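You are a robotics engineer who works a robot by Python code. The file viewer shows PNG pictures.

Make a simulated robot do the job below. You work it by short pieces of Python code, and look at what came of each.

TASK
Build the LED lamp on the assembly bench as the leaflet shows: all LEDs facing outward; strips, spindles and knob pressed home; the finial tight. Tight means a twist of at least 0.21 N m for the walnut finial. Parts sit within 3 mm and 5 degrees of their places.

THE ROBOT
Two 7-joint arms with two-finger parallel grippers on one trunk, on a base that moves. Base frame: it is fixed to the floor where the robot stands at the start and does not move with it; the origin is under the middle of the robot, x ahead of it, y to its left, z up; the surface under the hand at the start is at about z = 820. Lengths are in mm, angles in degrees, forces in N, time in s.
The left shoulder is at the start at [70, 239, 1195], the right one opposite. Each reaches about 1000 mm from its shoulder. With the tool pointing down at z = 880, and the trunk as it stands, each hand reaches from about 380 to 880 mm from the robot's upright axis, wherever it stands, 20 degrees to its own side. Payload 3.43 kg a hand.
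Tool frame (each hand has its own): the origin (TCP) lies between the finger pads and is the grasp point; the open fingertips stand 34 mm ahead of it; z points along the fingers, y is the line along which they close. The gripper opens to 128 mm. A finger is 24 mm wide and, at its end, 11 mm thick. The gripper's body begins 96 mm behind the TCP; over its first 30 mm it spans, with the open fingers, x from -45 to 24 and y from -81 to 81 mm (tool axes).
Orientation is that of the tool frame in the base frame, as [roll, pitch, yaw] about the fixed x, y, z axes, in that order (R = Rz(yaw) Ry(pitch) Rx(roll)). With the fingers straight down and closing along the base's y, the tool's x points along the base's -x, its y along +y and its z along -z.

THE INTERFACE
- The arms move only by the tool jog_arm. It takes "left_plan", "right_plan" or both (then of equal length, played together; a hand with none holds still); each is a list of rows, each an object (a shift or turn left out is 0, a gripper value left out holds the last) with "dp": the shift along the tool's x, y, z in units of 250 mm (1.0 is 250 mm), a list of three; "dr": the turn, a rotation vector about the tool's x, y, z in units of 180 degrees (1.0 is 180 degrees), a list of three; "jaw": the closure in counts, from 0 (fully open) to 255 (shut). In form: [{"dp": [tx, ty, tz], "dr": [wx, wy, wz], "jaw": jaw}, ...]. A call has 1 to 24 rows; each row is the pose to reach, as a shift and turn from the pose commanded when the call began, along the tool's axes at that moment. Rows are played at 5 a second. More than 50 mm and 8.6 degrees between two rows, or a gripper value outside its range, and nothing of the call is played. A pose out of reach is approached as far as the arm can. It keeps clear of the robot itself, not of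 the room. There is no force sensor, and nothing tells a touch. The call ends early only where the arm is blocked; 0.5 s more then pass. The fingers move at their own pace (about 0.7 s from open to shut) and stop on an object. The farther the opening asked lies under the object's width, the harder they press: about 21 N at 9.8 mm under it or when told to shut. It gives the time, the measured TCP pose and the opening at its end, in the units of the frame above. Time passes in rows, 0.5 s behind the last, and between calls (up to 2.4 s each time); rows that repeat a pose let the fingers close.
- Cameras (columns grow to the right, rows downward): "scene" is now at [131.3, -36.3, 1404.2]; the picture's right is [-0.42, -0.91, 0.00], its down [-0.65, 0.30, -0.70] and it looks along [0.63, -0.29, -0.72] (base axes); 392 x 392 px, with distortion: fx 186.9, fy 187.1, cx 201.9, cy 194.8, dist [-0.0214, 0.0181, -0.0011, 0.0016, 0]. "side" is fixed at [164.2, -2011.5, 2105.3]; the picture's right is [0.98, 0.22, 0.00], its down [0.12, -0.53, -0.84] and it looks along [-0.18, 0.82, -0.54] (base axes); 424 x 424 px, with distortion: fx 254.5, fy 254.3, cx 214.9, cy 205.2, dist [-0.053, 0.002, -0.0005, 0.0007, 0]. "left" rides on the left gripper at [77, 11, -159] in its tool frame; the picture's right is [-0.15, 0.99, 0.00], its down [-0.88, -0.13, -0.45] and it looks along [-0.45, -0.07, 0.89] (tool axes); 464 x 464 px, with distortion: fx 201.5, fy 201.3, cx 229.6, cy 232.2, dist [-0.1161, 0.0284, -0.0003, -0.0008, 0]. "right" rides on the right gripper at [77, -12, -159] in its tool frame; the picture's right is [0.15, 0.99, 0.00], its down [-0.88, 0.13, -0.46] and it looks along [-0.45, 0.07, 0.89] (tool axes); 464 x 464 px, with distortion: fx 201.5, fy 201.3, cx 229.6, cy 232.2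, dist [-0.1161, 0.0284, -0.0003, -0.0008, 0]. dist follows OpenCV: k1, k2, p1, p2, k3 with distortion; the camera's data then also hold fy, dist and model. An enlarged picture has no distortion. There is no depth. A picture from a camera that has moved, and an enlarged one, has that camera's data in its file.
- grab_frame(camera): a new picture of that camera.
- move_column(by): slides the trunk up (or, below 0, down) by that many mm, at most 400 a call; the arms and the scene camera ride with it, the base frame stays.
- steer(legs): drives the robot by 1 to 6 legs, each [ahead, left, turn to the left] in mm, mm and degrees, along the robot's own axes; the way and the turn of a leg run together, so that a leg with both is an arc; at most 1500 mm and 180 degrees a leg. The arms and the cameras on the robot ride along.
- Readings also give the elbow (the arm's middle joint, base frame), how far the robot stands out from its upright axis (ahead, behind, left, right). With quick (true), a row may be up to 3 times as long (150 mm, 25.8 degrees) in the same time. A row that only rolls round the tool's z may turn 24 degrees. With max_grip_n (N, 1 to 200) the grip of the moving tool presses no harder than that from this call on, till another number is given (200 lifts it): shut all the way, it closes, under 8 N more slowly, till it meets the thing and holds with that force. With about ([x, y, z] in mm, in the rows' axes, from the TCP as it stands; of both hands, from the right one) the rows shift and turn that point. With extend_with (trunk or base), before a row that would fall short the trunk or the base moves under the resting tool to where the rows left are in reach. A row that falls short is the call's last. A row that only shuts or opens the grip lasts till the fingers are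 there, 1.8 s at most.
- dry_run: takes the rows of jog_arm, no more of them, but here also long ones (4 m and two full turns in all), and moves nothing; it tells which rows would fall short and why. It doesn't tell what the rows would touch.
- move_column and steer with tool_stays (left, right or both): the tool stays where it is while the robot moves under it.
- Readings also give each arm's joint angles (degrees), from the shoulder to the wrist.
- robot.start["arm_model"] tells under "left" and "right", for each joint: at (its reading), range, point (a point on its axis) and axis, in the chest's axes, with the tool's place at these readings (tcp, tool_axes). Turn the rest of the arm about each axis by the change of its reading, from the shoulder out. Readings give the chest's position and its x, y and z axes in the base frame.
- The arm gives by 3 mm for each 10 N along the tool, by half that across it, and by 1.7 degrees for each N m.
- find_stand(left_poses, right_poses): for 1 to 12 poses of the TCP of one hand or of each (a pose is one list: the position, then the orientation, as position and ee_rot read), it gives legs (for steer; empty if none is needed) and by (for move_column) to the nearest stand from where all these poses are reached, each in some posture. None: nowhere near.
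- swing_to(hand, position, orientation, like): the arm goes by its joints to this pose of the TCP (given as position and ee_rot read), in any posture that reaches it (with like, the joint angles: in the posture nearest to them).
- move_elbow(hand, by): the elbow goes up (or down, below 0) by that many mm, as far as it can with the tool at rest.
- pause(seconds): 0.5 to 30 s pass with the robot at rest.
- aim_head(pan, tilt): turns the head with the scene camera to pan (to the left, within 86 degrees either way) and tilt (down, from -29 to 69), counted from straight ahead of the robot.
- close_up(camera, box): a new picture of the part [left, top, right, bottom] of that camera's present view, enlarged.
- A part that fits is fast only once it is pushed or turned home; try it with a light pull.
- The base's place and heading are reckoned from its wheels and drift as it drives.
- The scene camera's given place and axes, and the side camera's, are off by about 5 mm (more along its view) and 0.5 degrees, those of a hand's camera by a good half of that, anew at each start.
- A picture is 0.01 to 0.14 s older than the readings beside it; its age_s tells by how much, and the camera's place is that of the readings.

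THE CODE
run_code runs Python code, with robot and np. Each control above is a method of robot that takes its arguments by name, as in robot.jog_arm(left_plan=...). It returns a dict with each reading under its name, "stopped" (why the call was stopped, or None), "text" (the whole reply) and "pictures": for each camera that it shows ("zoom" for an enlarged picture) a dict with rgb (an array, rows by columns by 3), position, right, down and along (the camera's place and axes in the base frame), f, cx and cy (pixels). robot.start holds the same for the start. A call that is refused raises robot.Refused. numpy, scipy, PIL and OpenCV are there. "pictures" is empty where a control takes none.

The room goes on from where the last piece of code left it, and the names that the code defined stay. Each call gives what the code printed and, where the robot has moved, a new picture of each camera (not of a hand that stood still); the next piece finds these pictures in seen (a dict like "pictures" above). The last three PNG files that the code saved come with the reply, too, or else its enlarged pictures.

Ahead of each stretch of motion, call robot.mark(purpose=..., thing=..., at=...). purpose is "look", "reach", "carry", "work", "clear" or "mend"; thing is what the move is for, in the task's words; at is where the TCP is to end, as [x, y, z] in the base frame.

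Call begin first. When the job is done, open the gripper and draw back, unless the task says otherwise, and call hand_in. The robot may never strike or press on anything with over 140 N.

Request:
begin()

```text
The code runs in /workdir/runs/start0.
time: 0.0
left_position: [516.8, 79.4, 1183.2]
left_ee_rot: [-179.9, 0.0, -179.9]
left_grip_width: 127.9
left_joint angles: [107.1, 25.6, -76.1, 105.2, -69.0, 105.7, -95.5]
left_elbow: [449.9, 396.0, 1319.5]
right_position: [496.3, -374.5, 1090.4]
right_ee_rot: [180.0, -0.2, 179.9]
right_grip_width: 128.0
right_joint angles: [81.7, 62.2, -56.2, 117.0, -81.2, 115.2, -124.4]
right_elbow: [292.3, -602.5, 1179.5]
trunk travel left (down, up): [-675.0, 265.0]
robot x, y, heading: [-0.2, -1.3, -0.3]
stands out: [564.0, 299.0, 467.0, 691.0]
chest position: [4.5, -2.4, 1194.9]
chest axes: [[1.0, 0.0, -0.0039], [0.0, 1.0, 0.0011], [0.0039, -0.0011, 1.0]]
head pan, tilt: [-24.6, 45.5]
at 0 s; pictures: scene, right, left, side
```

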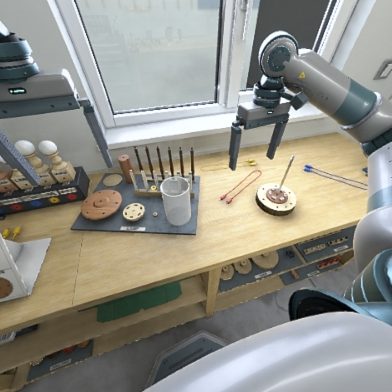

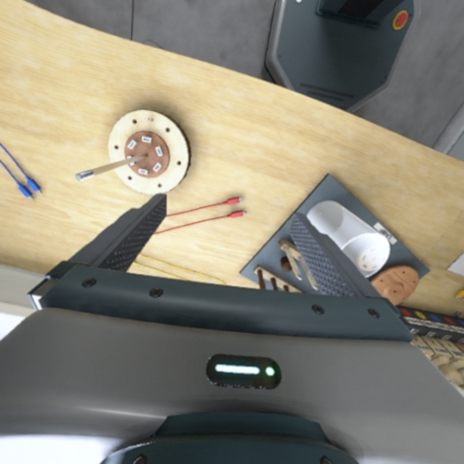

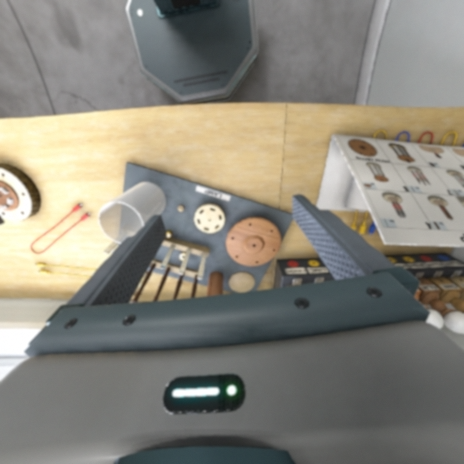

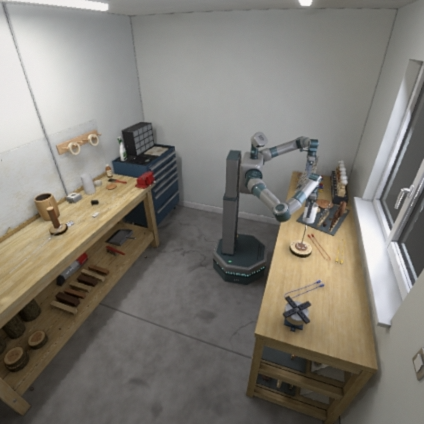

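```python
from PIL import Image
import cv2, json
print(robot.start.keys())
print(robot.start['text'])
print(robot.start['arm_model'])
def cu(cam, box, name=None):
    r=robot.close_up(camera=cam, box=box)
    p=r['pictures']['zoom']
    if name: Image.fromarray(p['rgb']).save(name)
    return p
p=cu('left',[320,120,464,264],'a.png'); print({k:v for k,v in p.items() if k!='rgb'}, p['rgb'].shape)
p=cu('scene',[60,130,210,250],'b.png')
p=cu('right',[70,100,200,210],'c.png')
```

```text
dict_keys(['stopped', 'text', 'time', 'left_position', 'left_ee_rot', 'left_grip_width', 'left_joint angles', 'left_elbow', 'right_position', 'right_ee_rot', 'right_grip_width', 'right_joint angles', 'right_elbow', 'trunk travel left (down, up)', 'robot x, y, heading', 'stands out', 'chest position', 'chest axes', 'head pan, tilt', 'pictures', 'arm_model'])
time: 0.0
left_position: [516.8, 79.4, 1183.2]
left_ee_rot: [-179.9, 0.0, -179.9]
left_grip_width: 127.9
left_joint angles: [107.1, 25.6, -76.1, 105.2, -69.0, 105.7, -95.5]
left_elbow: [449.9, 396.0, 1319.5]
right_position: [496.3, -374.5, 1090.4]
right_ee_rot: [180.0, -0.2, 179.9]
right_grip_width: 128.0
right_joint angles: [81.7, 62.2, -56.2, 117.0, -81.2, 115.2, -124.4]
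right_elbow: [292.3, -602.5, 1179.5]
trunk travel left (down, up): [-675.0, 265.0]
robot x, y, heading: [-0.2, -1.3, -0.3]
stands out: [564.0, 299.0, 467.0, 691.0]
chest position: [4.5, -2.4, 1194.9]
chest axes: [[1.0, 0.0, -0.0039], [0.0, 1.0, 0.0011], [0.0039, -0.0011, 1.0]]
head pan, tilt: [-24.6, 45.5]
{'left': {'at': [107.08, 25.63, -76.08, 105.24, -68.97, 105.7, -95.5], 'range': [[-66.0, 170.0], [-23.0, 147.0], [-147.0, 147.0], [2.0, 144.0], [-164.0, 164.0], [-115.0, 115.0], [-172.0, 172.0]], 'point': [[65.3, 164.6, 0.4], [65.3, 240.8, 0.3], [176.0, 296.4, 34.7], [444.9, 397.7, 126.6], [484.7, 300.7, 167.5], [505.6, 81.4, 229.9], [506.0, 81.4, 174.9]], 'axis': [[0.0, -1.0, 0.0011], [-0.2974, 0.0011, 0.9547], [-0.8608, -0.4329, -0.2677], [0.388, -0.2179, -0.8955], [-0.0916, 0.9577, -0.2727], [0.9953, 0.0971, 0.0068], [-0.007, 0.0014, 1.0]], 'slides': [False, False, False, False, False, False, False], 'tcp': [507.3, 81.1, -6.1], 'tool_axes': [[-1.0, -0.0012, -0.007], [-0.0012, 1.0, -0.0014], [0.007, -0.0014, -1.0]]}, 'right': {'at': [81.7, 62.15, -56.21, 116.96, -81.18, 115.16, -124.42], 'range': [[-66.0, 170.0], [-23.0, 147.0], [-147.0, 147.0], [2.0, 144.0], [-164.0, 164.0], [-115.0, 115.0], [-172.0, 172.0]], 'point': [[65.3, -161.9, 0.8], [65.3, -238.1, 0.9], [124.8, -351.7, -7.4], [289.8, -604.2, -12.2], [369.9, -543.7, 38.6], [486.3, -372.6, 136.4], [486.7, -372.7, 81.4]], 'axis': [[0.0, -1.0, 0.0011], [-0.1406, -0.0011, -0.9901], [0.4625, -0.8843, -0.0647], [-0.37, -0.2587, 0.8923], [0.5085, 0.7474, 0.4276], [-0.8251, 0.565, -0.0065], [0.0069, -0.0015, -1.0]], 'slides': [False, False, False, False, False, False, False], 'tcp': [487.9, -373.0, -99.6], 'tool_axes': [[-1.0, -0.0003, -0.0069], [-0.0002, 1.0, -0.0015], [0.0069, -0.0015, -1.0]]}}
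{'position': array([ 439.5,   89.7, 1345.1]), 'right': array([0.1454, 0.9894, 0.001 ]), 'down': array([ 0.881 , -0.1301,  0.4549]), 'along': array([ 0.4502, -0.0652, -0.8905]), 'f': 537.8, 'cx': -248.1, 'cy': 353.6, 'age_s': 0.117} (464, 464, 3)
at 0 s; pictures: a.png, b.png, c.png
```

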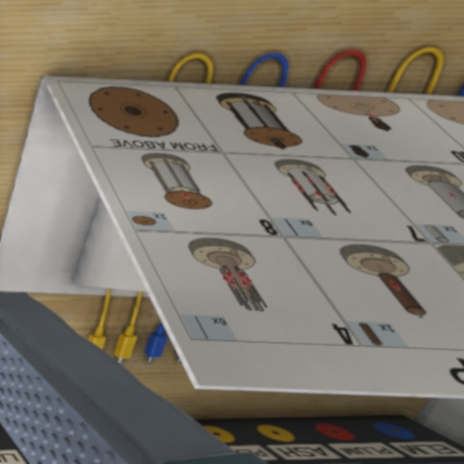

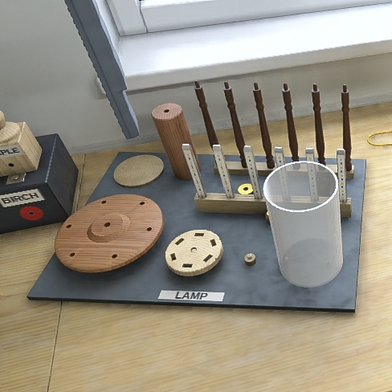

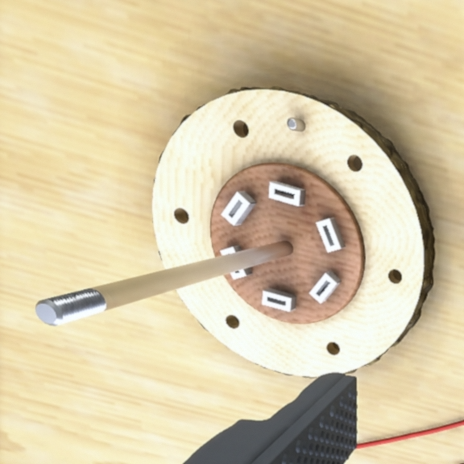

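```python
robot.mark(purpose="look", thing="leaflet", at=[517,79,1183])
r=robot.aim_head(pan=30, tilt=45)
print(r['text'])
r=robot.grab_frame(camera='scene')
p=r['pictures']['scene']; print({k:v for k,v in p.items() if k!='rgb'})
```

```text
time: 1.6
left_position: [516.3, 79.1, 1184.4]
left_ee_rot: [-180.0, -0.1, -179.9]
left_grip_width: 127.9
left_joint angles: [107.1, 25.7, -76.1, 105.2, -68.9, 105.8, -95.5]
left_elbow: [449.9, 396.0, 1319.5]
right_position: [496.6, -374.8, 1090.1]
right_ee_rot: [179.9, -0.2, 179.9]
right_grip_width: 128.0
right_joint angles: [81.6, 62.2, -56.2, 116.9, -81.2, 115.1, -124.5]
right_elbow: [292.3, -602.5, 1179.5]
trunk travel left (down, up): [-675.0, 265.0]
robot x, y, heading: [-0.2, -1.3, -0.3]
stands out: [564.0, 299.0, 467.0, 691.0]
chest position: [4.5, -2.3, 1194.9]
chest axes: [[1.0, 0.0, -0.0039], [0.0, 1.0, 0.0011], [0.0039, -0.0011, 1.0]]
head pan, tilt: [30.0, 44.9]
{'position': array([ 128.1,   40.4, 1405.1]), 'right': array([ 0.5004, -0.8658, -0.0029]), 'down': array([-0.6139, -0.3524, -0.7063]), 'along': array([ 0.6105,  0.3552, -0.7079]), 'f': 186.9, 'cx': 201.9, 'cy': 194.8, 'fy': 187.1, 'dist': array([-0.0214,  0.0181, -0.0011,  0.0016,  0.    ]), 'model': 'radial', 'age_s': 0.121}
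at 2 s; pictures: scene, side
```

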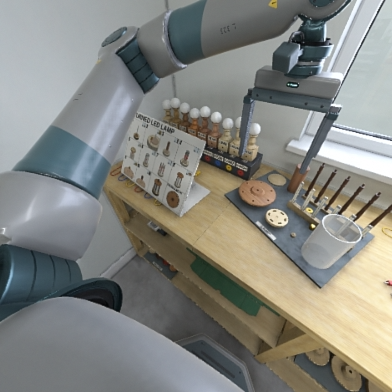

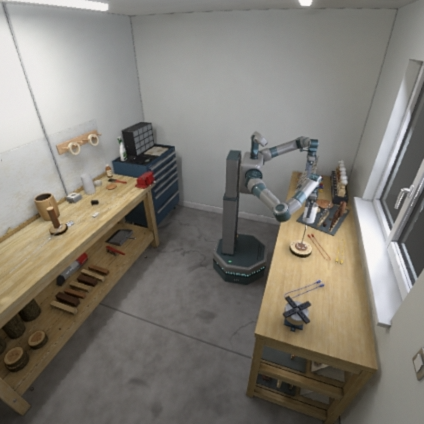

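```python
def save(p,name,s=2):
    im=Image.fromarray(p['rgb']); im=im.resize((im.width*s,im.height*s),Image.LANCZOS); im.save(name)
p=cu('scene',[110,108,220,218]); save(p,'a.png')
p=cu('scene',[115,110,180,175]); save(p,'b.png')
p=cu('scene',[145,130,210,195]); save(p,'c.png')
```

```text
at 2 s; pictures: a.png, b.png, c.png
```

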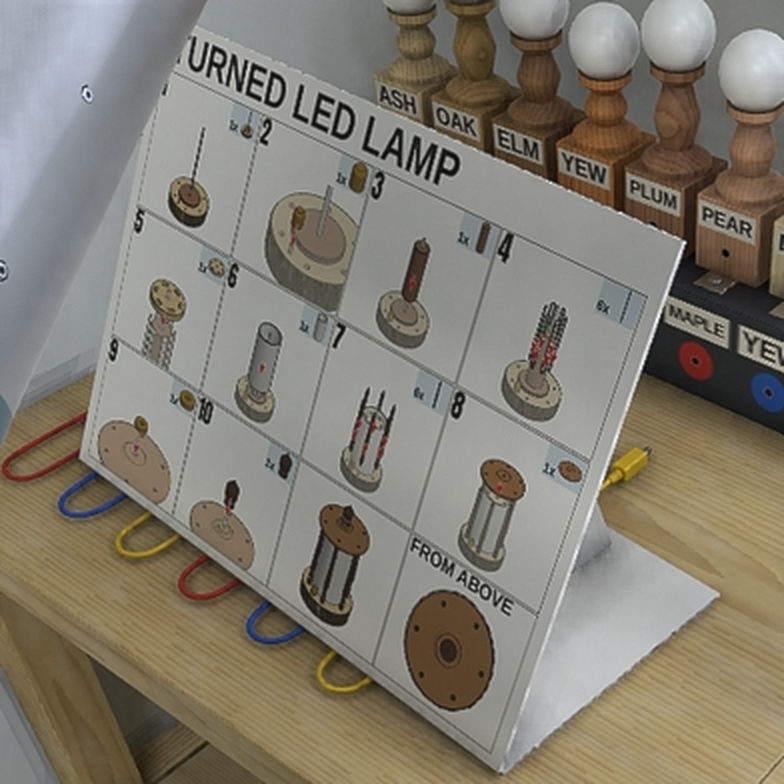

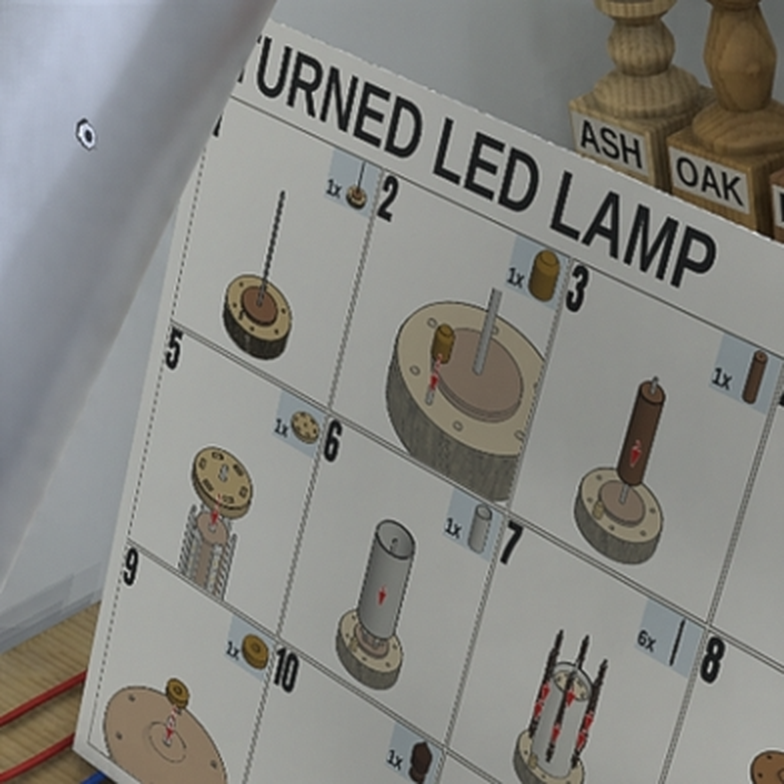

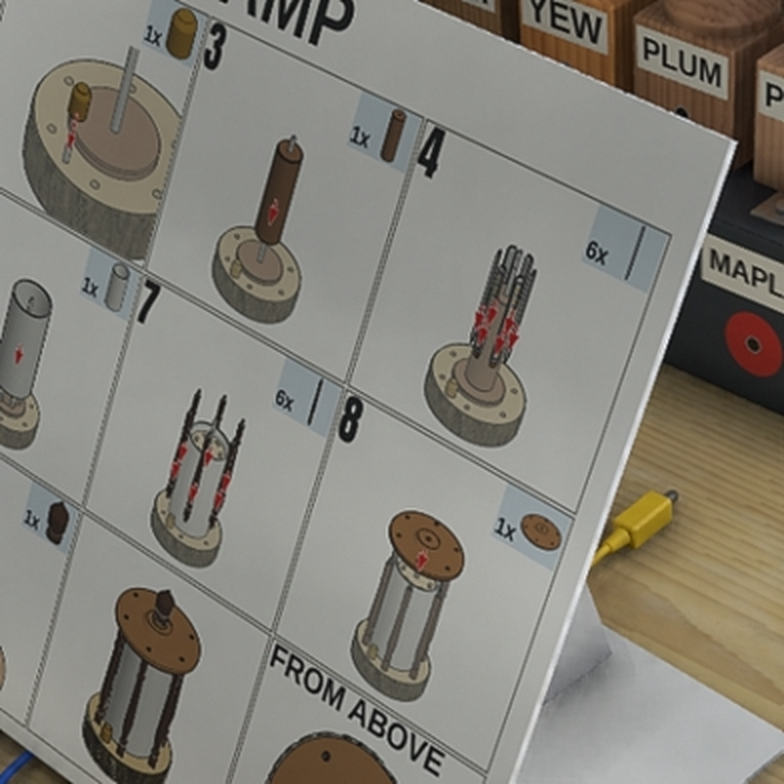

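```python
p=cu('scene',[115,150,175,210]); save(p,'a.png')
p=cu('scene',[225,160,335,270]); save(p,'b.png')
p=cu('scene',[290,150,392,252]); save(p,'c.png')
```

```text
at 2 s; pictures: a.png, b.png, c.png
```

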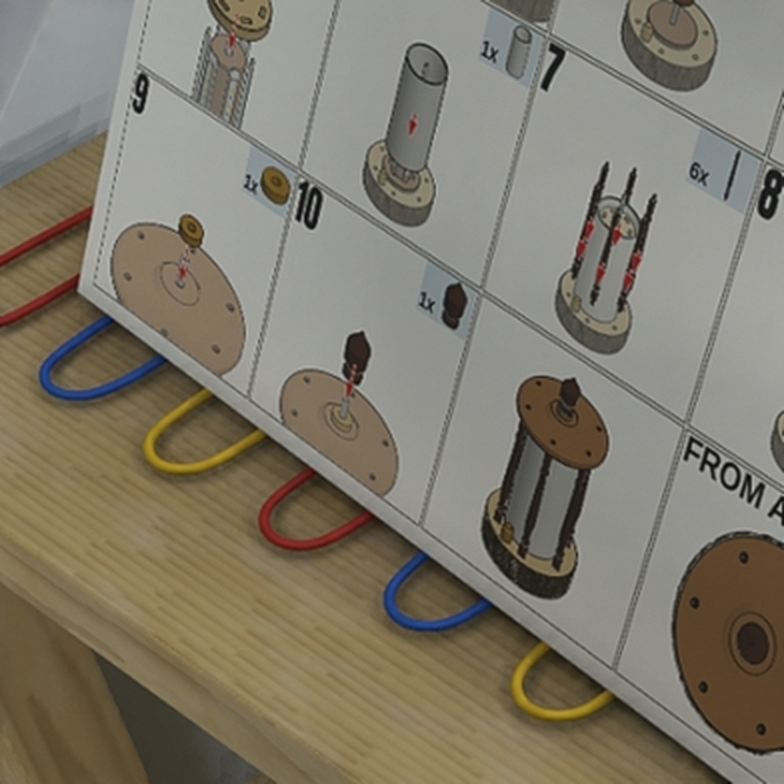

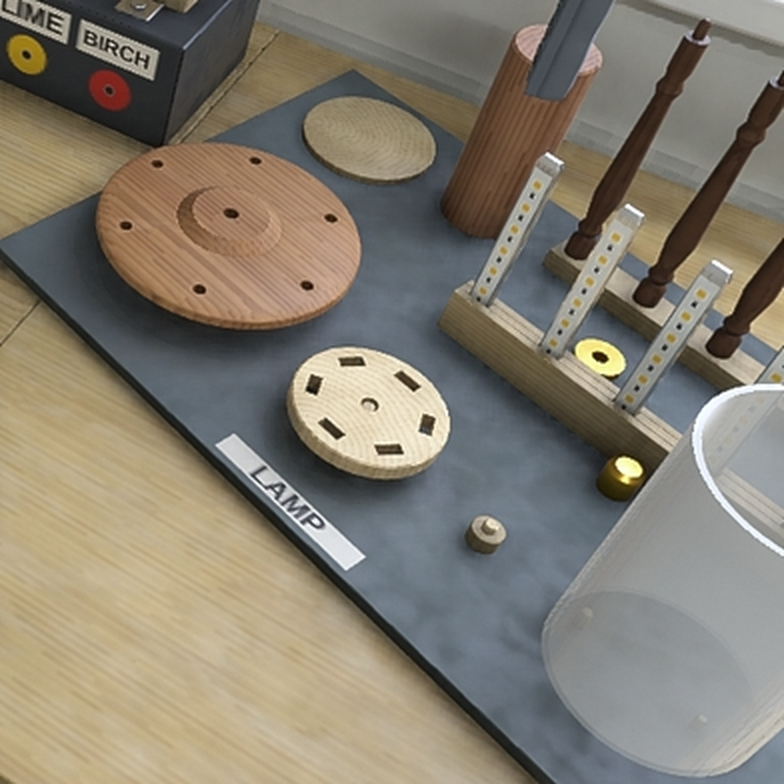

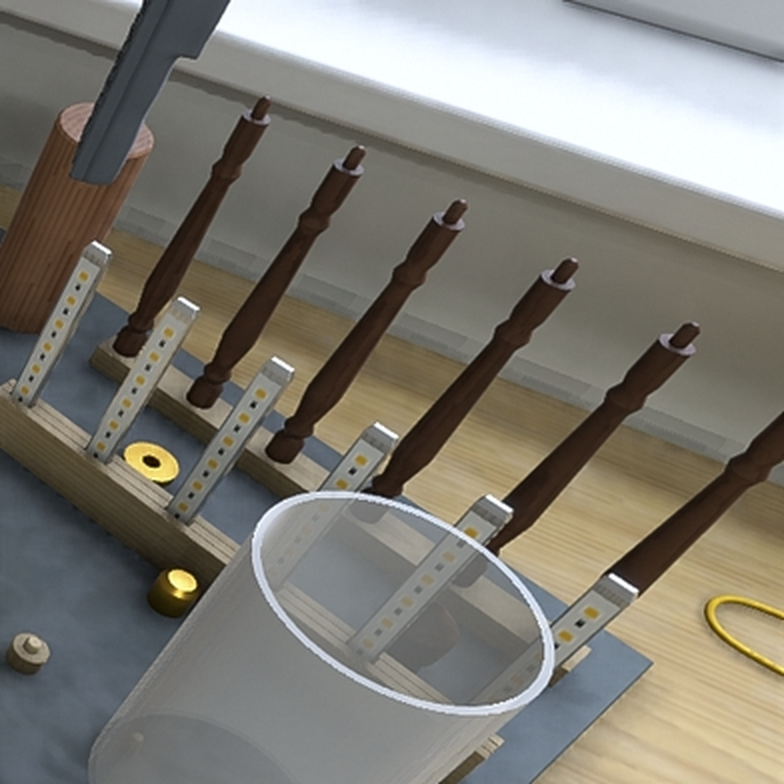

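```python
p=cu('left',[100,150,300,310]); save(p,'a.png')
p=cu('left',[150,190,230,270]); save(p,'b.png')
p=cu('right',[240,190,400,310]); save(p,'c.png')
```

```text
at 2 s; pictures: a.png, b.png, c.png
```

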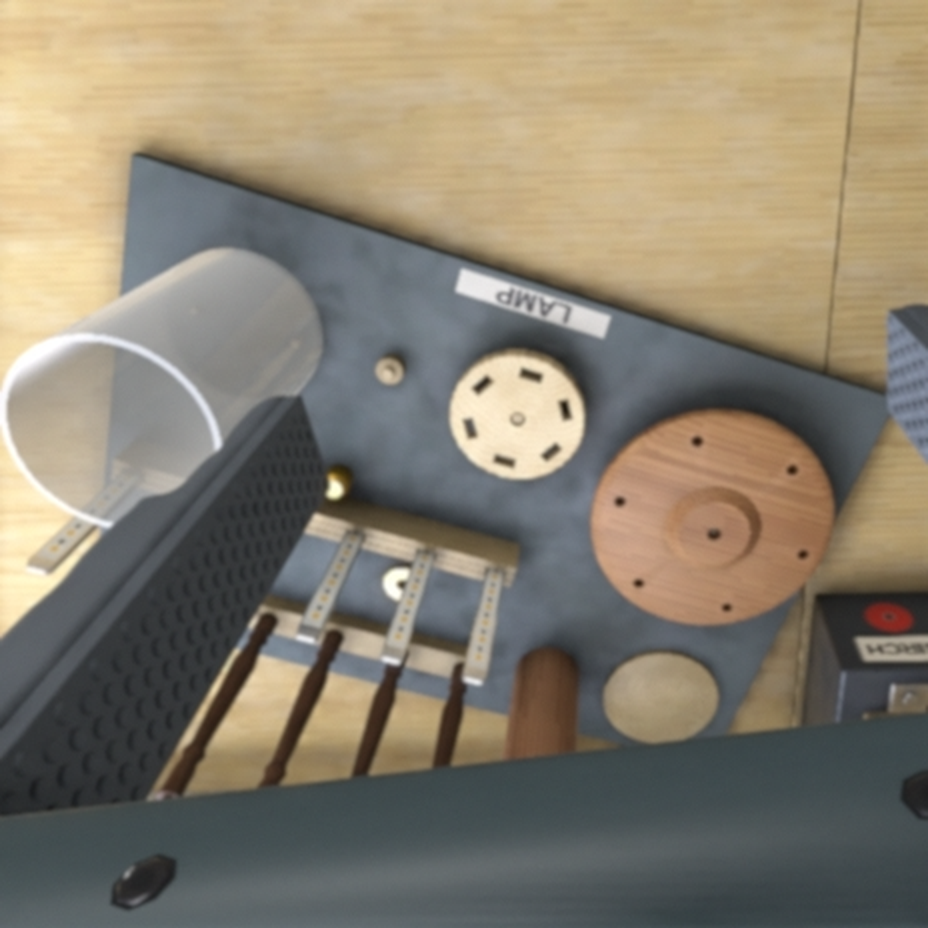

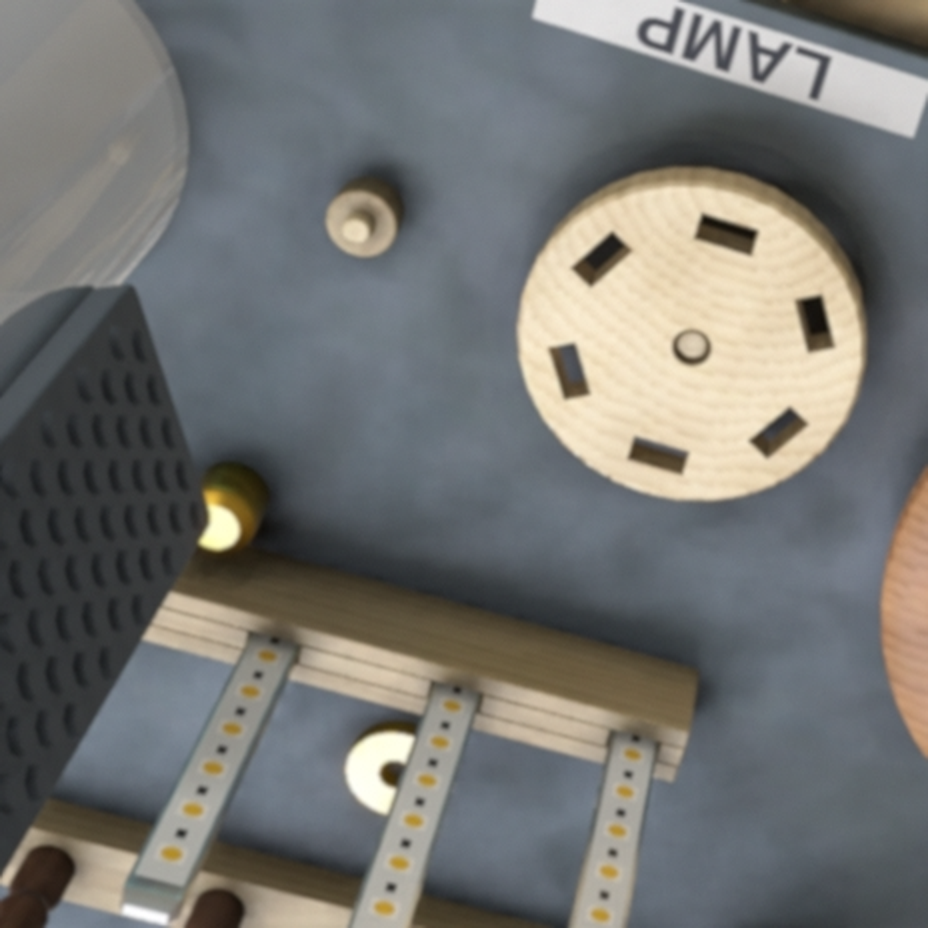

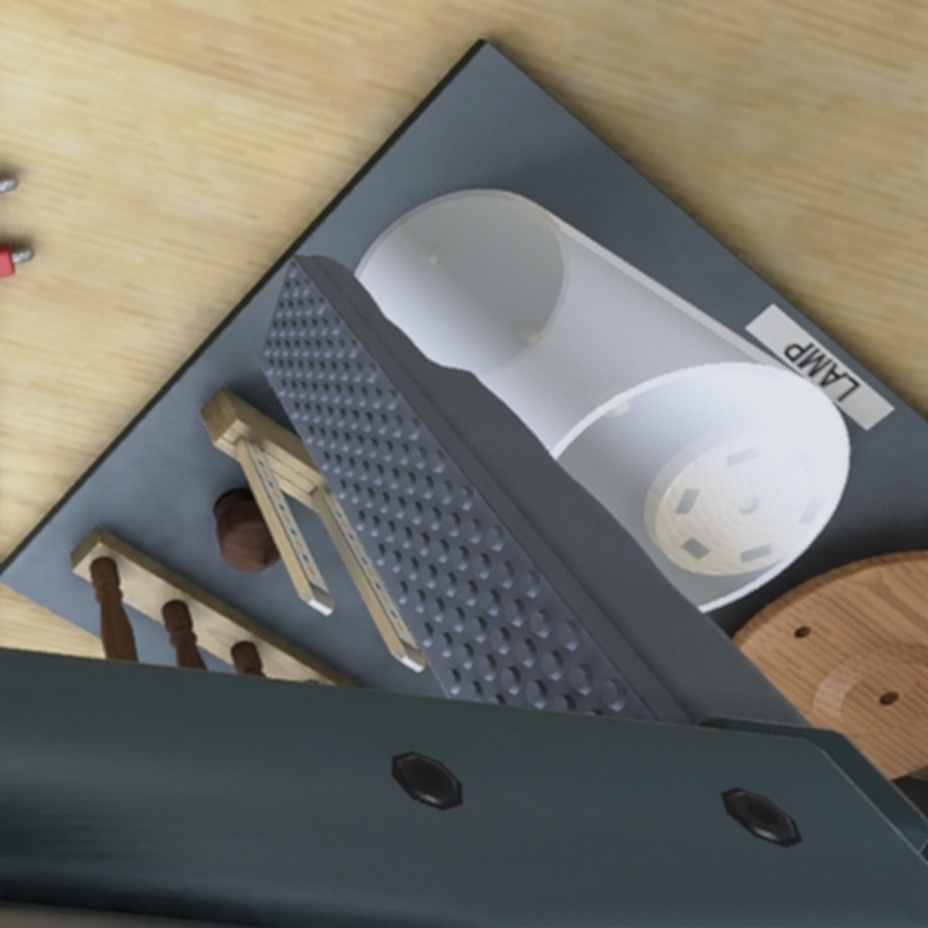

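```python
from scipy.spatial.transform import Rotation as Rot
from scipy.optimize import least_squares
from PIL import ImageDraw
import pickle, time
np.set_printoptions(precision=2, suppress=True, linewidth=160)
V={}
ST={'last':robot.start}
def upd(r):
    if 'left_position' in r: ST['last']=r
    return r
def Rm(rpy): return Rot.from_euler('xyz',rpy,degrees=True).as_matrix()
def zoom(cam,box,key=None,name=None,s=2):
    r=robot.close_up(camera=cam, box=[int(round(b)) for b in box])
    p=dict(r['pictures']['zoom']); p['cam']=cam; p['read']={k:v for k,v in r.items() if k not in('pictures',)}
    upd(r)
    if key: V[key]=p
    if name: save(p,name,s)
    return p
def ray(p,u,v):
    x=(u-p['cx'])/p['f']; y=(v-p['cy'])/p.get('fy',p['f'])
    if 'dist' in p and p['dist'] is not None:
        q=cv2.undistortPointsIter(np.array([[[x,y]]],float),np.eye(3),np.array(p['dist']),None,None,(3,100,1e-10))[0,0]; x,y=q
    d=x*np.array(p['right'])+y*np.array(p['down'])+np.array(p['along'])
    return np.array(p['position'],float), d/np.linalg.norm(d)
def proj(p,X):
    X=np.atleast_2d(X)-np.array(p['position'])
    z=X@np.array(p['along']); x=X@np.array(p['right'])/z; y=X@np.array(p['down'])/z
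    if 'dist' in p and p['dist'] is not None:
        k1,k2,p1,p2,k3=p['dist']; r2=x*x+y*y; g=1+k1*r2+k2*r2*r2
        x,y=x*g+2*p1*x*y+p2*(r2+2*x*x), y*g+p1*(r2+2*y*y)+2*p2*x*y
    return np.stack([p['cx']+p['f']*x,p['cy']+p.get('fy',p['f'])*y],1)
def onz(p,u,v,z):
    o,d=ray(p,u,v); return o+d*(z-o[2])/d[2]
def tri(obs):
    A=np.zeros((3,3)); b=np.zeros(3); rs=[]
    for p,u,v in obs:
        o,d=ray(p,u,v); M=np.eye(3)-np.outer(d,d); A+=M; b+=M@o; rs.append((o,M))
    X=np.linalg.solve(A,b); return X,[round(float(np.linalg.norm(M@(X-o))),2) for o,M in rs]
p=zoom('scene',[225,160,335,270],'s1_matL')
print(p['read'].keys(), p['read'].get('text'))
zoom('scene',[290,150,392,252],'s1_matR')
zoom('left',[100,150,300,310],'l0_mat'); zoom('left',[150,190,230,270],'l0_mid'); zoom('right',[240,190,400,310],'r0_mat')
zoom('right',[70,100,200,210],'r0_base','a.png')
zoom('left',[0,150,80,230],'l0_base','b.png')
zoom('side',[270,190,350,270],'side0','c.png')
for k in V: print(k,{a:b for a,b in V[k].items() if a not in('rgb','read')})
```

```text
dict_keys(['stopped', 'text', '3.55 times; it has an f, cx and cy of its own']) 3.55 times; it has an f, cx and cy of its own
s1_matL {'position': array([ 128.1,   40.4, 1405.1]), 'right': array([ 0.5 , -0.87, -0.  ]), 'down': array([-0.61, -0.35, -0.71]), 'along': array([ 0.61,  0.36, -0.71]), 'f': 663.5, 'cx': -82.1, 'cy': 123.5, 'age_s': 0.121, 'cam': 'scene'}
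s1_matR {'position': array([ 128.1,   40.4, 1405.1]), 'right': array([ 0.5 , -0.87, -0.  ]), 'down': array([-0.61, -0.35, -0.71]), 'along': array([ 0.61,  0.36, -0.71]), 'f': 716.2, 'cx': -336.8, 'cy': 171.5, 'age_s': 0.121, 'cam': 'scene'}
l0_mat {'position': array([ 439.6,   90.1, 1345.4]), 'right': array([0.15, 0.99, 0.  ]), 'down': array([ 0.88, -0.13,  0.45]), 'along': array([ 0.45, -0.06, -0.89]), 'f': 443.1, 'cx': 303.7, 'cy': 237.1, 'age_s': 0.129, 'cam': 'left'}
l0_mid {'position': array([ 439.6,   90.1, 1345.4]), 'right': array([0.15, 0.99, 0.  ]), 'down': array([ 0.88, -0.13,  0.45]), 'along': array([ 0.45, -0.06, -0.89]), 'f': 1142.1, 'cx': 461.5, 'cy': 244.6, 'age_s': 0.129, 'cam': 'left'}
r0_mat {'position': array([ 419.1, -386.3, 1248.3]), 'right': array([-0.15,  0.99,  0.  ]), 'down': array([0.88, 0.13, 0.46]), 'along': array([ 0.45,  0.07, -0.89]), 'f': 526.8, 'cx': -27.2, 'cy': 179.8, 'age_s': 0.115, 'cam': 'right'}
r0_base {'position': array([ 419.1, -386.3, 1248.3]), 'right': array([-0.15,  0.99,  0.  ]), 'down': array([0.88, 0.13, 0.46]), 'along': array([ 0.45,  0.07, -0.89]), 'f': 632.9, 'cx': 557.2, 'cy': 498.1, 'age_s': 0.115, 'cam': 'right'}
l0_base {'position': array([ 439.6,   90.1, 1345.4]), 'right': array([0.15, 0.99, 0.  ]), 'down': array([ 0.88, -0.13,  0.45]), 'along': array([ 0.45, -0.06, -0.89]), 'f': 933.7, 'cx': 1200.9, 'cy': 452.6, 'age_s': 0.129, 'cam': 'left'}
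side0 {'position': array([  164.2, -2011.5,  2105.3]), 'right': array([0.98, 0.22, 0.  ]), 'down': array([ 0.12, -0.53, -0.84]), 'along': array([-0.18,  0.82, -0.54]), 'f': 1309.7, 'cx': -284.2, 'cy': 81.4, 'age_s': 0.131, 'cam': 'side'}
at 2 s; pictures: a.png, b.png, c.png
```

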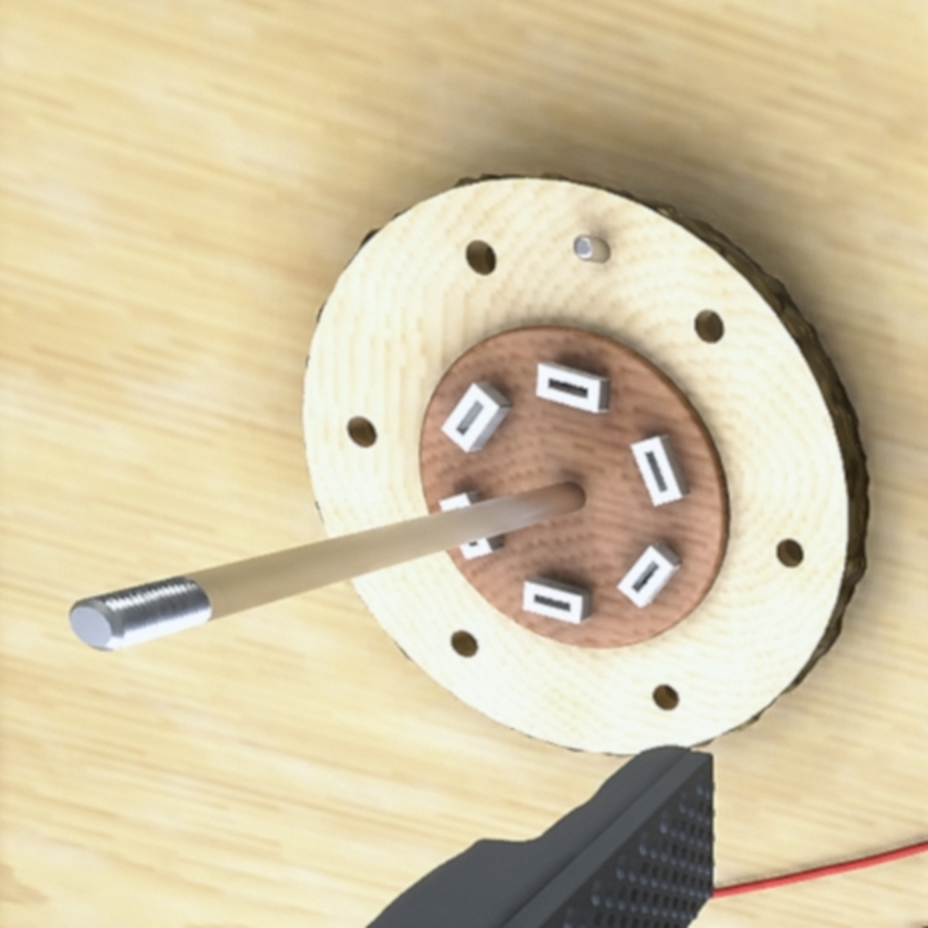

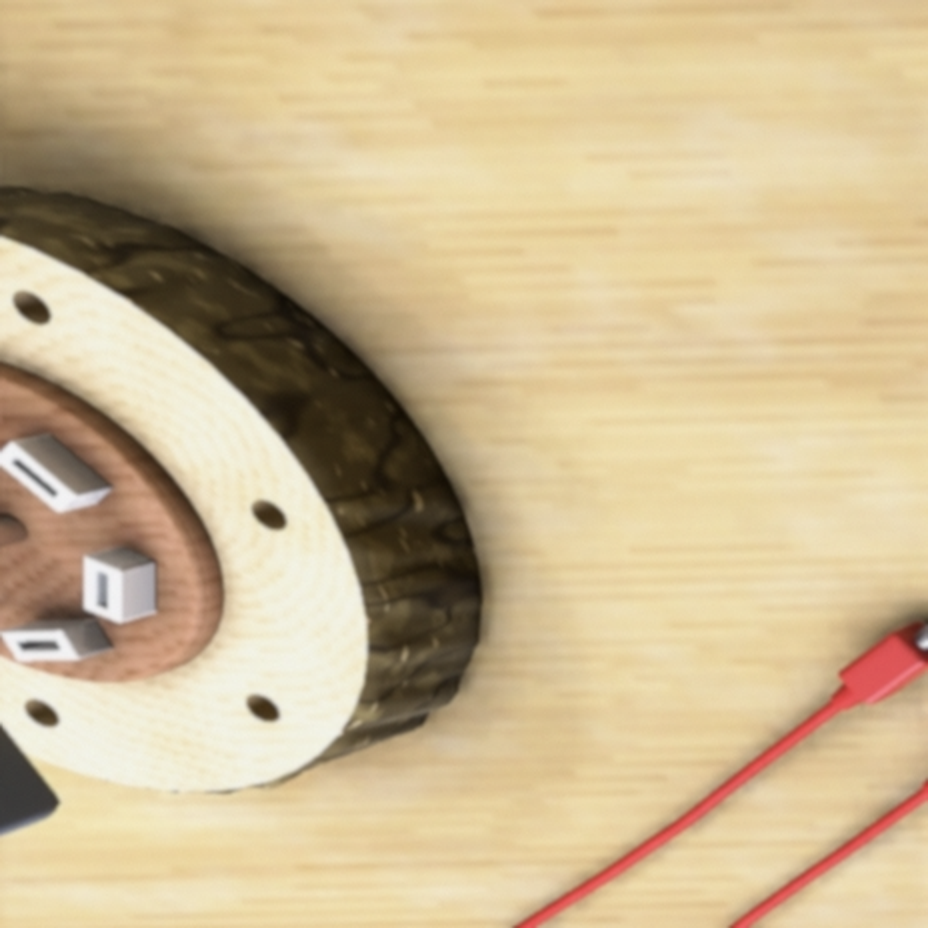

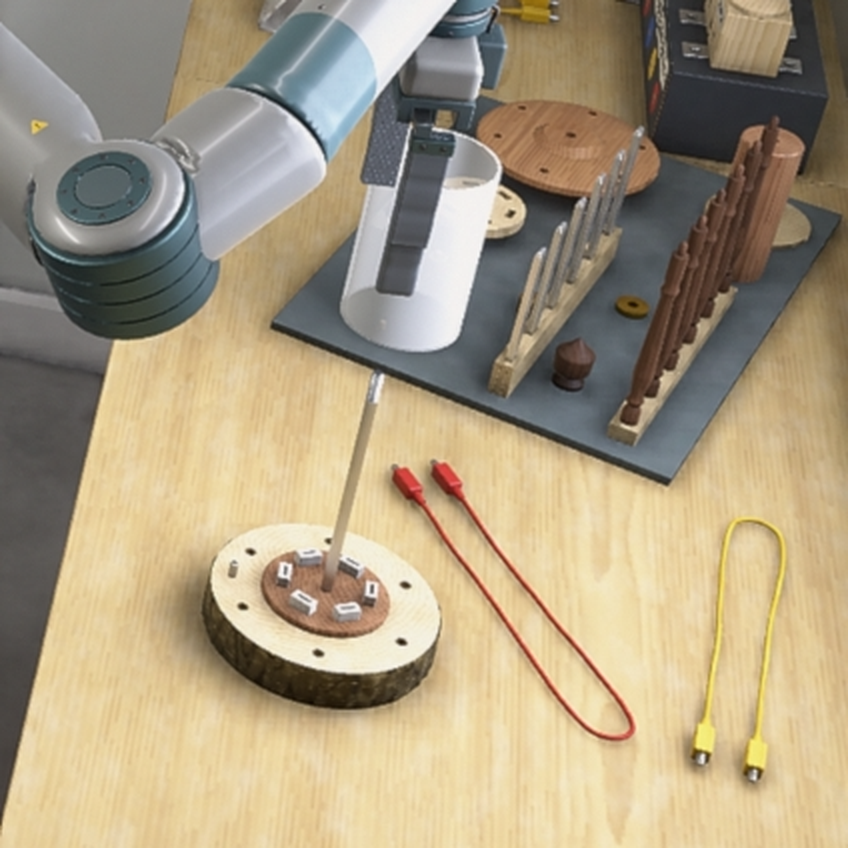

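```python
robot.mark(purpose="look", thing="lamp base and parts", at=[497,-375,1090])
r=upd(robot.aim_head(pan=-25, tilt=45))
zoom('scene',[240,145,315,220],'s2_base','a.png')
zoom('scene',[120,135,210,225],'s2_matR','b.png')
zoom('scene',[70,150,160,240],'s2_matL','c.png')
```

```text
at 3 s; pictures: scene, side, a.png, b.png, c.png
```

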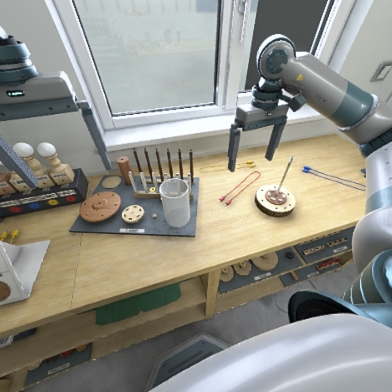

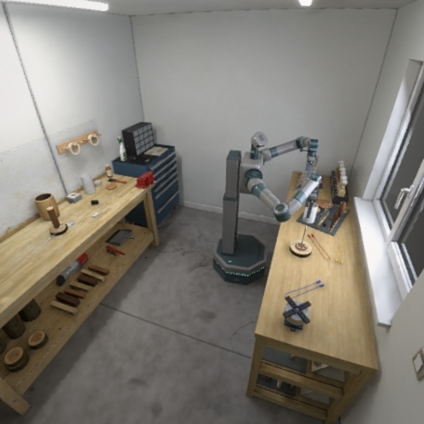

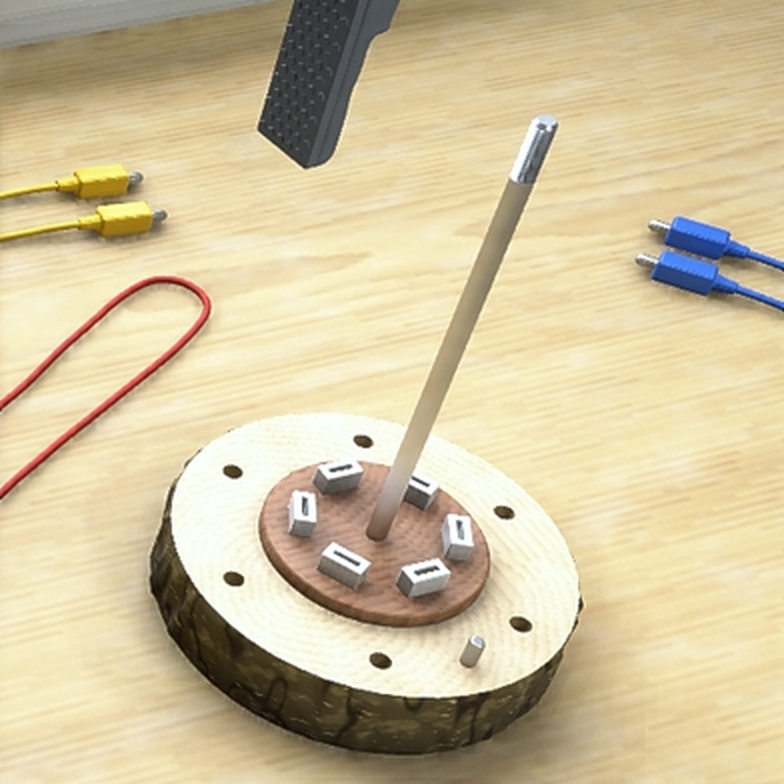

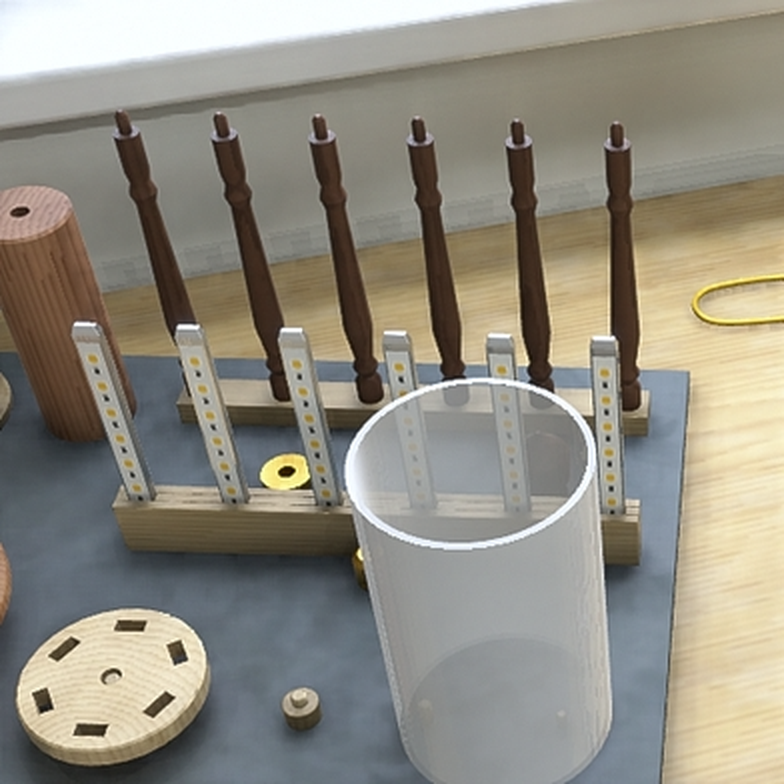

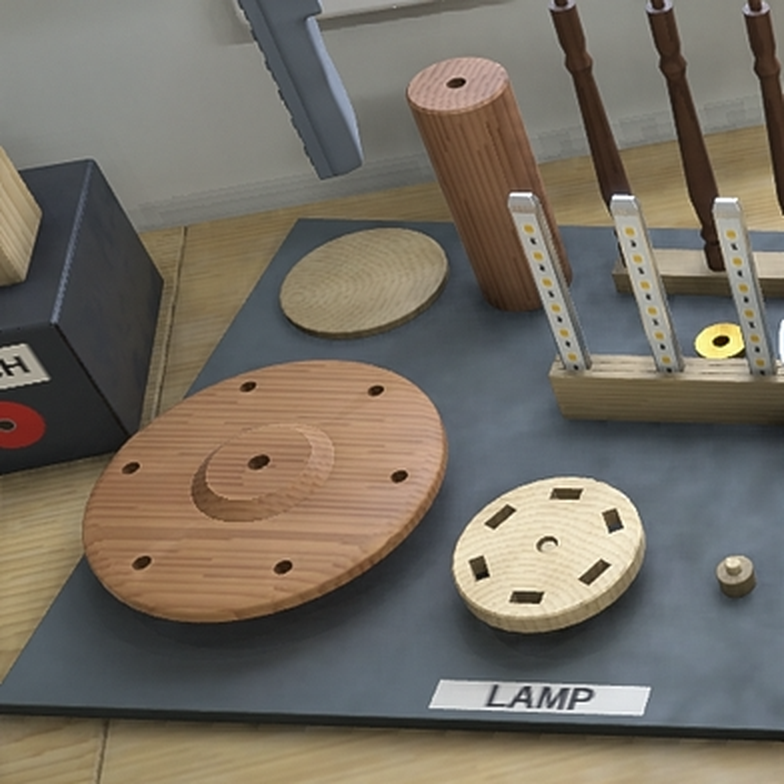

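```python
def T2(*obs): return tri([(V[k],u/2-0.25,v/2-0.25) for k,u,v in obs])
def Z2(k,u,v,z): return onz(V[k],u/2-0.25,v/2-0.25,z)
H=[]
for a,b,c in [((481,257),(520,624),None),((709,326),(380,660),(31,307)),((790,552),(233,578),(268,514)),((665,697),(232,471),(263,707)),((464,643),(363,441),(42,712)),((362,431),(504,512),None)]:
    o=[('r0_base',*a),('s2_base',*b)]
    X,e=T2(*o); H.append(X); print(X,e, T2(('r0_base',*a),('l0_base',*c)) if c else '')
H=np.array(H); c=H.mean(0); print('centre',c,np.linalg.norm(H-c,axis=1), np.degrees(np.arctan2(*(H-c)[:,1::-1].T)))
print('rodtop',T2(('r0_base',90,625),('s2_base',545,122)),T2(('r0_base',90,625),('side0',378,374)))
print('shaft top',T2(('r0_base',583,247),('s2_base',477,641)))
for a,b in [((568,386),(426,571)),((656,470),(345,558)),((651,575),(303,507)),((553,601),(340,470)),((470,418),(459,529))]:
    X,e=T2(('r0_base',*a),('s2_base',*b)); print('sock',X,e,np.linalg.norm((X-c)[:2]),np.degrees(np.arctan2(*(X-c)[1::-1])))
print('spacer',T2(('l0_mid',691,346),('s2_matL',547,544)),T2(('l0_mid',691,346),('r0_mat',750,505)))
print('peg',T2(('l0_mid',355,229),('s2_matL',734,563)))
print('cap',T2(('l0_mat',713,534),('s2_matL',259,462)),T2(('l0_mat',713,534),('r0_mat',888,697)))
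print('washer',T2(('l0_mid',393,773),('s2_matR',286,470),('side0',632,302)))
print('knob',T2(('l0_mid',217,527),('s1_matL',628,468)))
print('core top',T2(('s2_matL',457,82),('side0',772,141)))
print('strip tops',T2(('l0_mat',474,680),('s2_matR',87,325)),T2(('l0_mat',394,659),('s2_matR',187,327)),T2(('l0_mat',310,637),('s2_matR',291,330)),T2(('l0_mat',40,569),('s2_matR',603,339),('r0_mat',322,606)))
print('spindle top',T2(('s2_matR',616,123),('side0',686,243)),T2(('s2_matR',121,112),('side0',777,118)))
print('finial top',T2(('r0_mat',250,545),('side0',577,339)))
print('mat corner',T2(('l0_mat',135,154),('r0_mat',485,41),('side0',274,323)))
```

```text
[ 423.71 -552.58  862.18] [1.72, 1.72] 
[ 431.37 -493.05  862.39] [1.97, 1.97] (array([ 430.53, -491.65,  872.66]), [0.85, 0.85])
[ 486.72 -469.59  862.72] [2.21, 2.21] (array([ 485.09, -469.27,  871.51]), [1.54, 1.54])
[ 534.68 -506.15  862.6 ] [2.08, 2.08] (array([ 532.64, -505.15,  871.19]), [2.04, 2.04])
[ 526.45 -565.16  863.34] [1.67, 1.67] (array([ 524.81, -562.33,  873.02]), [2.15, 2.15])
[ 471.14 -588.31  863.14] [1.48, 1.48] 
centre [ 479.01 -529.14  862.73] [60.07 59.77 60.04 60.23 59.56 59.7 ] [-157.04  142.85   82.62   22.44  -37.21  -97.58]
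rodtop (array([ 478.2 , -528.9 , 1056.66]), [1.5, 1.5]) (array([ 475.9 , -532.18, 1053.49]), [2.33, 2.33])
shaft top (array([ 417.65, -521.69,  873.64]), [1.85, 1.85])
sock [ 450.45 -525.74  877.06] [1.84, 1.84] 28.764474489140024 173.21669585948192
sock [ 468.16 -502.99  876.99] [2.17, 2.17] 28.313230781744025 112.53556472367478
sock [ 495.59 -504.68  878.44] [1.81, 1.81] 29.54851571746554 55.87788988154795
sock [ 507.18 -532.86  876.68] [1.81, 1.81] 28.414825286510556 -7.5247660989023055
sock [ 461.96 -551.67  877.7 ] [1.77, 1.77] 28.254019421009126 -127.12385231017407
spacer (array([634.86,   9.77, 870.68]), [0.65, 0.65]) (array([636.71,   8.03, 861.85]), [2.0, 2.0])
peg (array([599.41, -60.68, 861.25]), [1.0, 1.0])
cap (array([720.5 , 114.04, 885.21]), [0.28, 0.28]) (array([724.  , 114.53, 875.42]), [2.26, 2.26])
washer (array([749.27, -93.02, 848.47]), [2.4, 3.24, 4.85])
knob (array([ 669.6 , -111.25,  854.17]), [5.34, 5.34])
core top (array([839.22, -12.88, 967.82]), [3.76, 3.76])
strip tops (array([738.24, -25.12, 973.26]), [0.33, 0.33]) (array([717.56, -63.4 , 974.22]), [0.3, 0.3]) (array([ 697.59, -103.02,  973.72]), [0.3, 0.3]) (array([ 637.63, -223.76,  970.4 ]), [2.25, 2.49, 3.28])
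spindle top (array([ 719.43, -264.72, 1016.98]), [2.67, 2.67]) (array([ 818.54,  -67.24, 1018.75]), [2.41, 2.41])
finial top (array([ 676.57, -214.76,  882.39]), [2.33, 2.33])
mat corner (array([ 462.75, -172.19,  835.35]), [2.38, 1.01, 2.71])
at 3 s; pictures: none, as the robot has not moved
```

```python
zoom('side',[305,195,345,235],'side0_mat','a.png')
zoom('scene',[75,180,130,235],'s2_cap','b.png')
zoom('left',[222,210,287,275],'l0_cap','c.png')
pl=robot.start['pictures']['left']; pr=robot.start['pictures']['right']
for u,v in [(20,117),(120,108),(280,102),(440,106)]: print('edge',onz(pl,u,v,828))
for u,v in [(60,14),(200,60),(400,135)]: print('edge',onz(pr,u,v,828))
for z in (150,250,300):
    print(z,[onz(pl,u,v,z) for u,v in [(180,102),(230,97),(258,52),(140,68)]])
```

```text
edge [ 313.31 -408.45  828.  ]
edge [ 343.9  -152.12  828.  ]
edge [390.59 212.75 828.  ]
edge [437.83 602.39 828.  ]
edge [ 278.4  -684.46  828.  ]
edge [ 309.16 -453.31  828.  ]
edge [360.58 -42.1  828.  ]
150 [array([ 251.36, -142.18,  150.  ]), array([269.43, 118.58, 150.  ]), array([ 90.45, 282.68, 150.  ]), array([  63.13, -306.79,  150.  ])]
250 [array([ 267.11, -122.78,  250.  ]), array([283.66, 116.17, 250.  ]), array([119.66, 266.53, 250.  ]), array([  94.62, -273.61,  250.  ])]
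300 [array([ 274.98, -113.08,  300.  ]), array([290.78, 114.96, 300.  ]), array([134.26, 258.46, 300.  ]), array([ 110.37, -257.03,  300.  ])]
at 3 s; pictures: a.png, b.png, c.png
```

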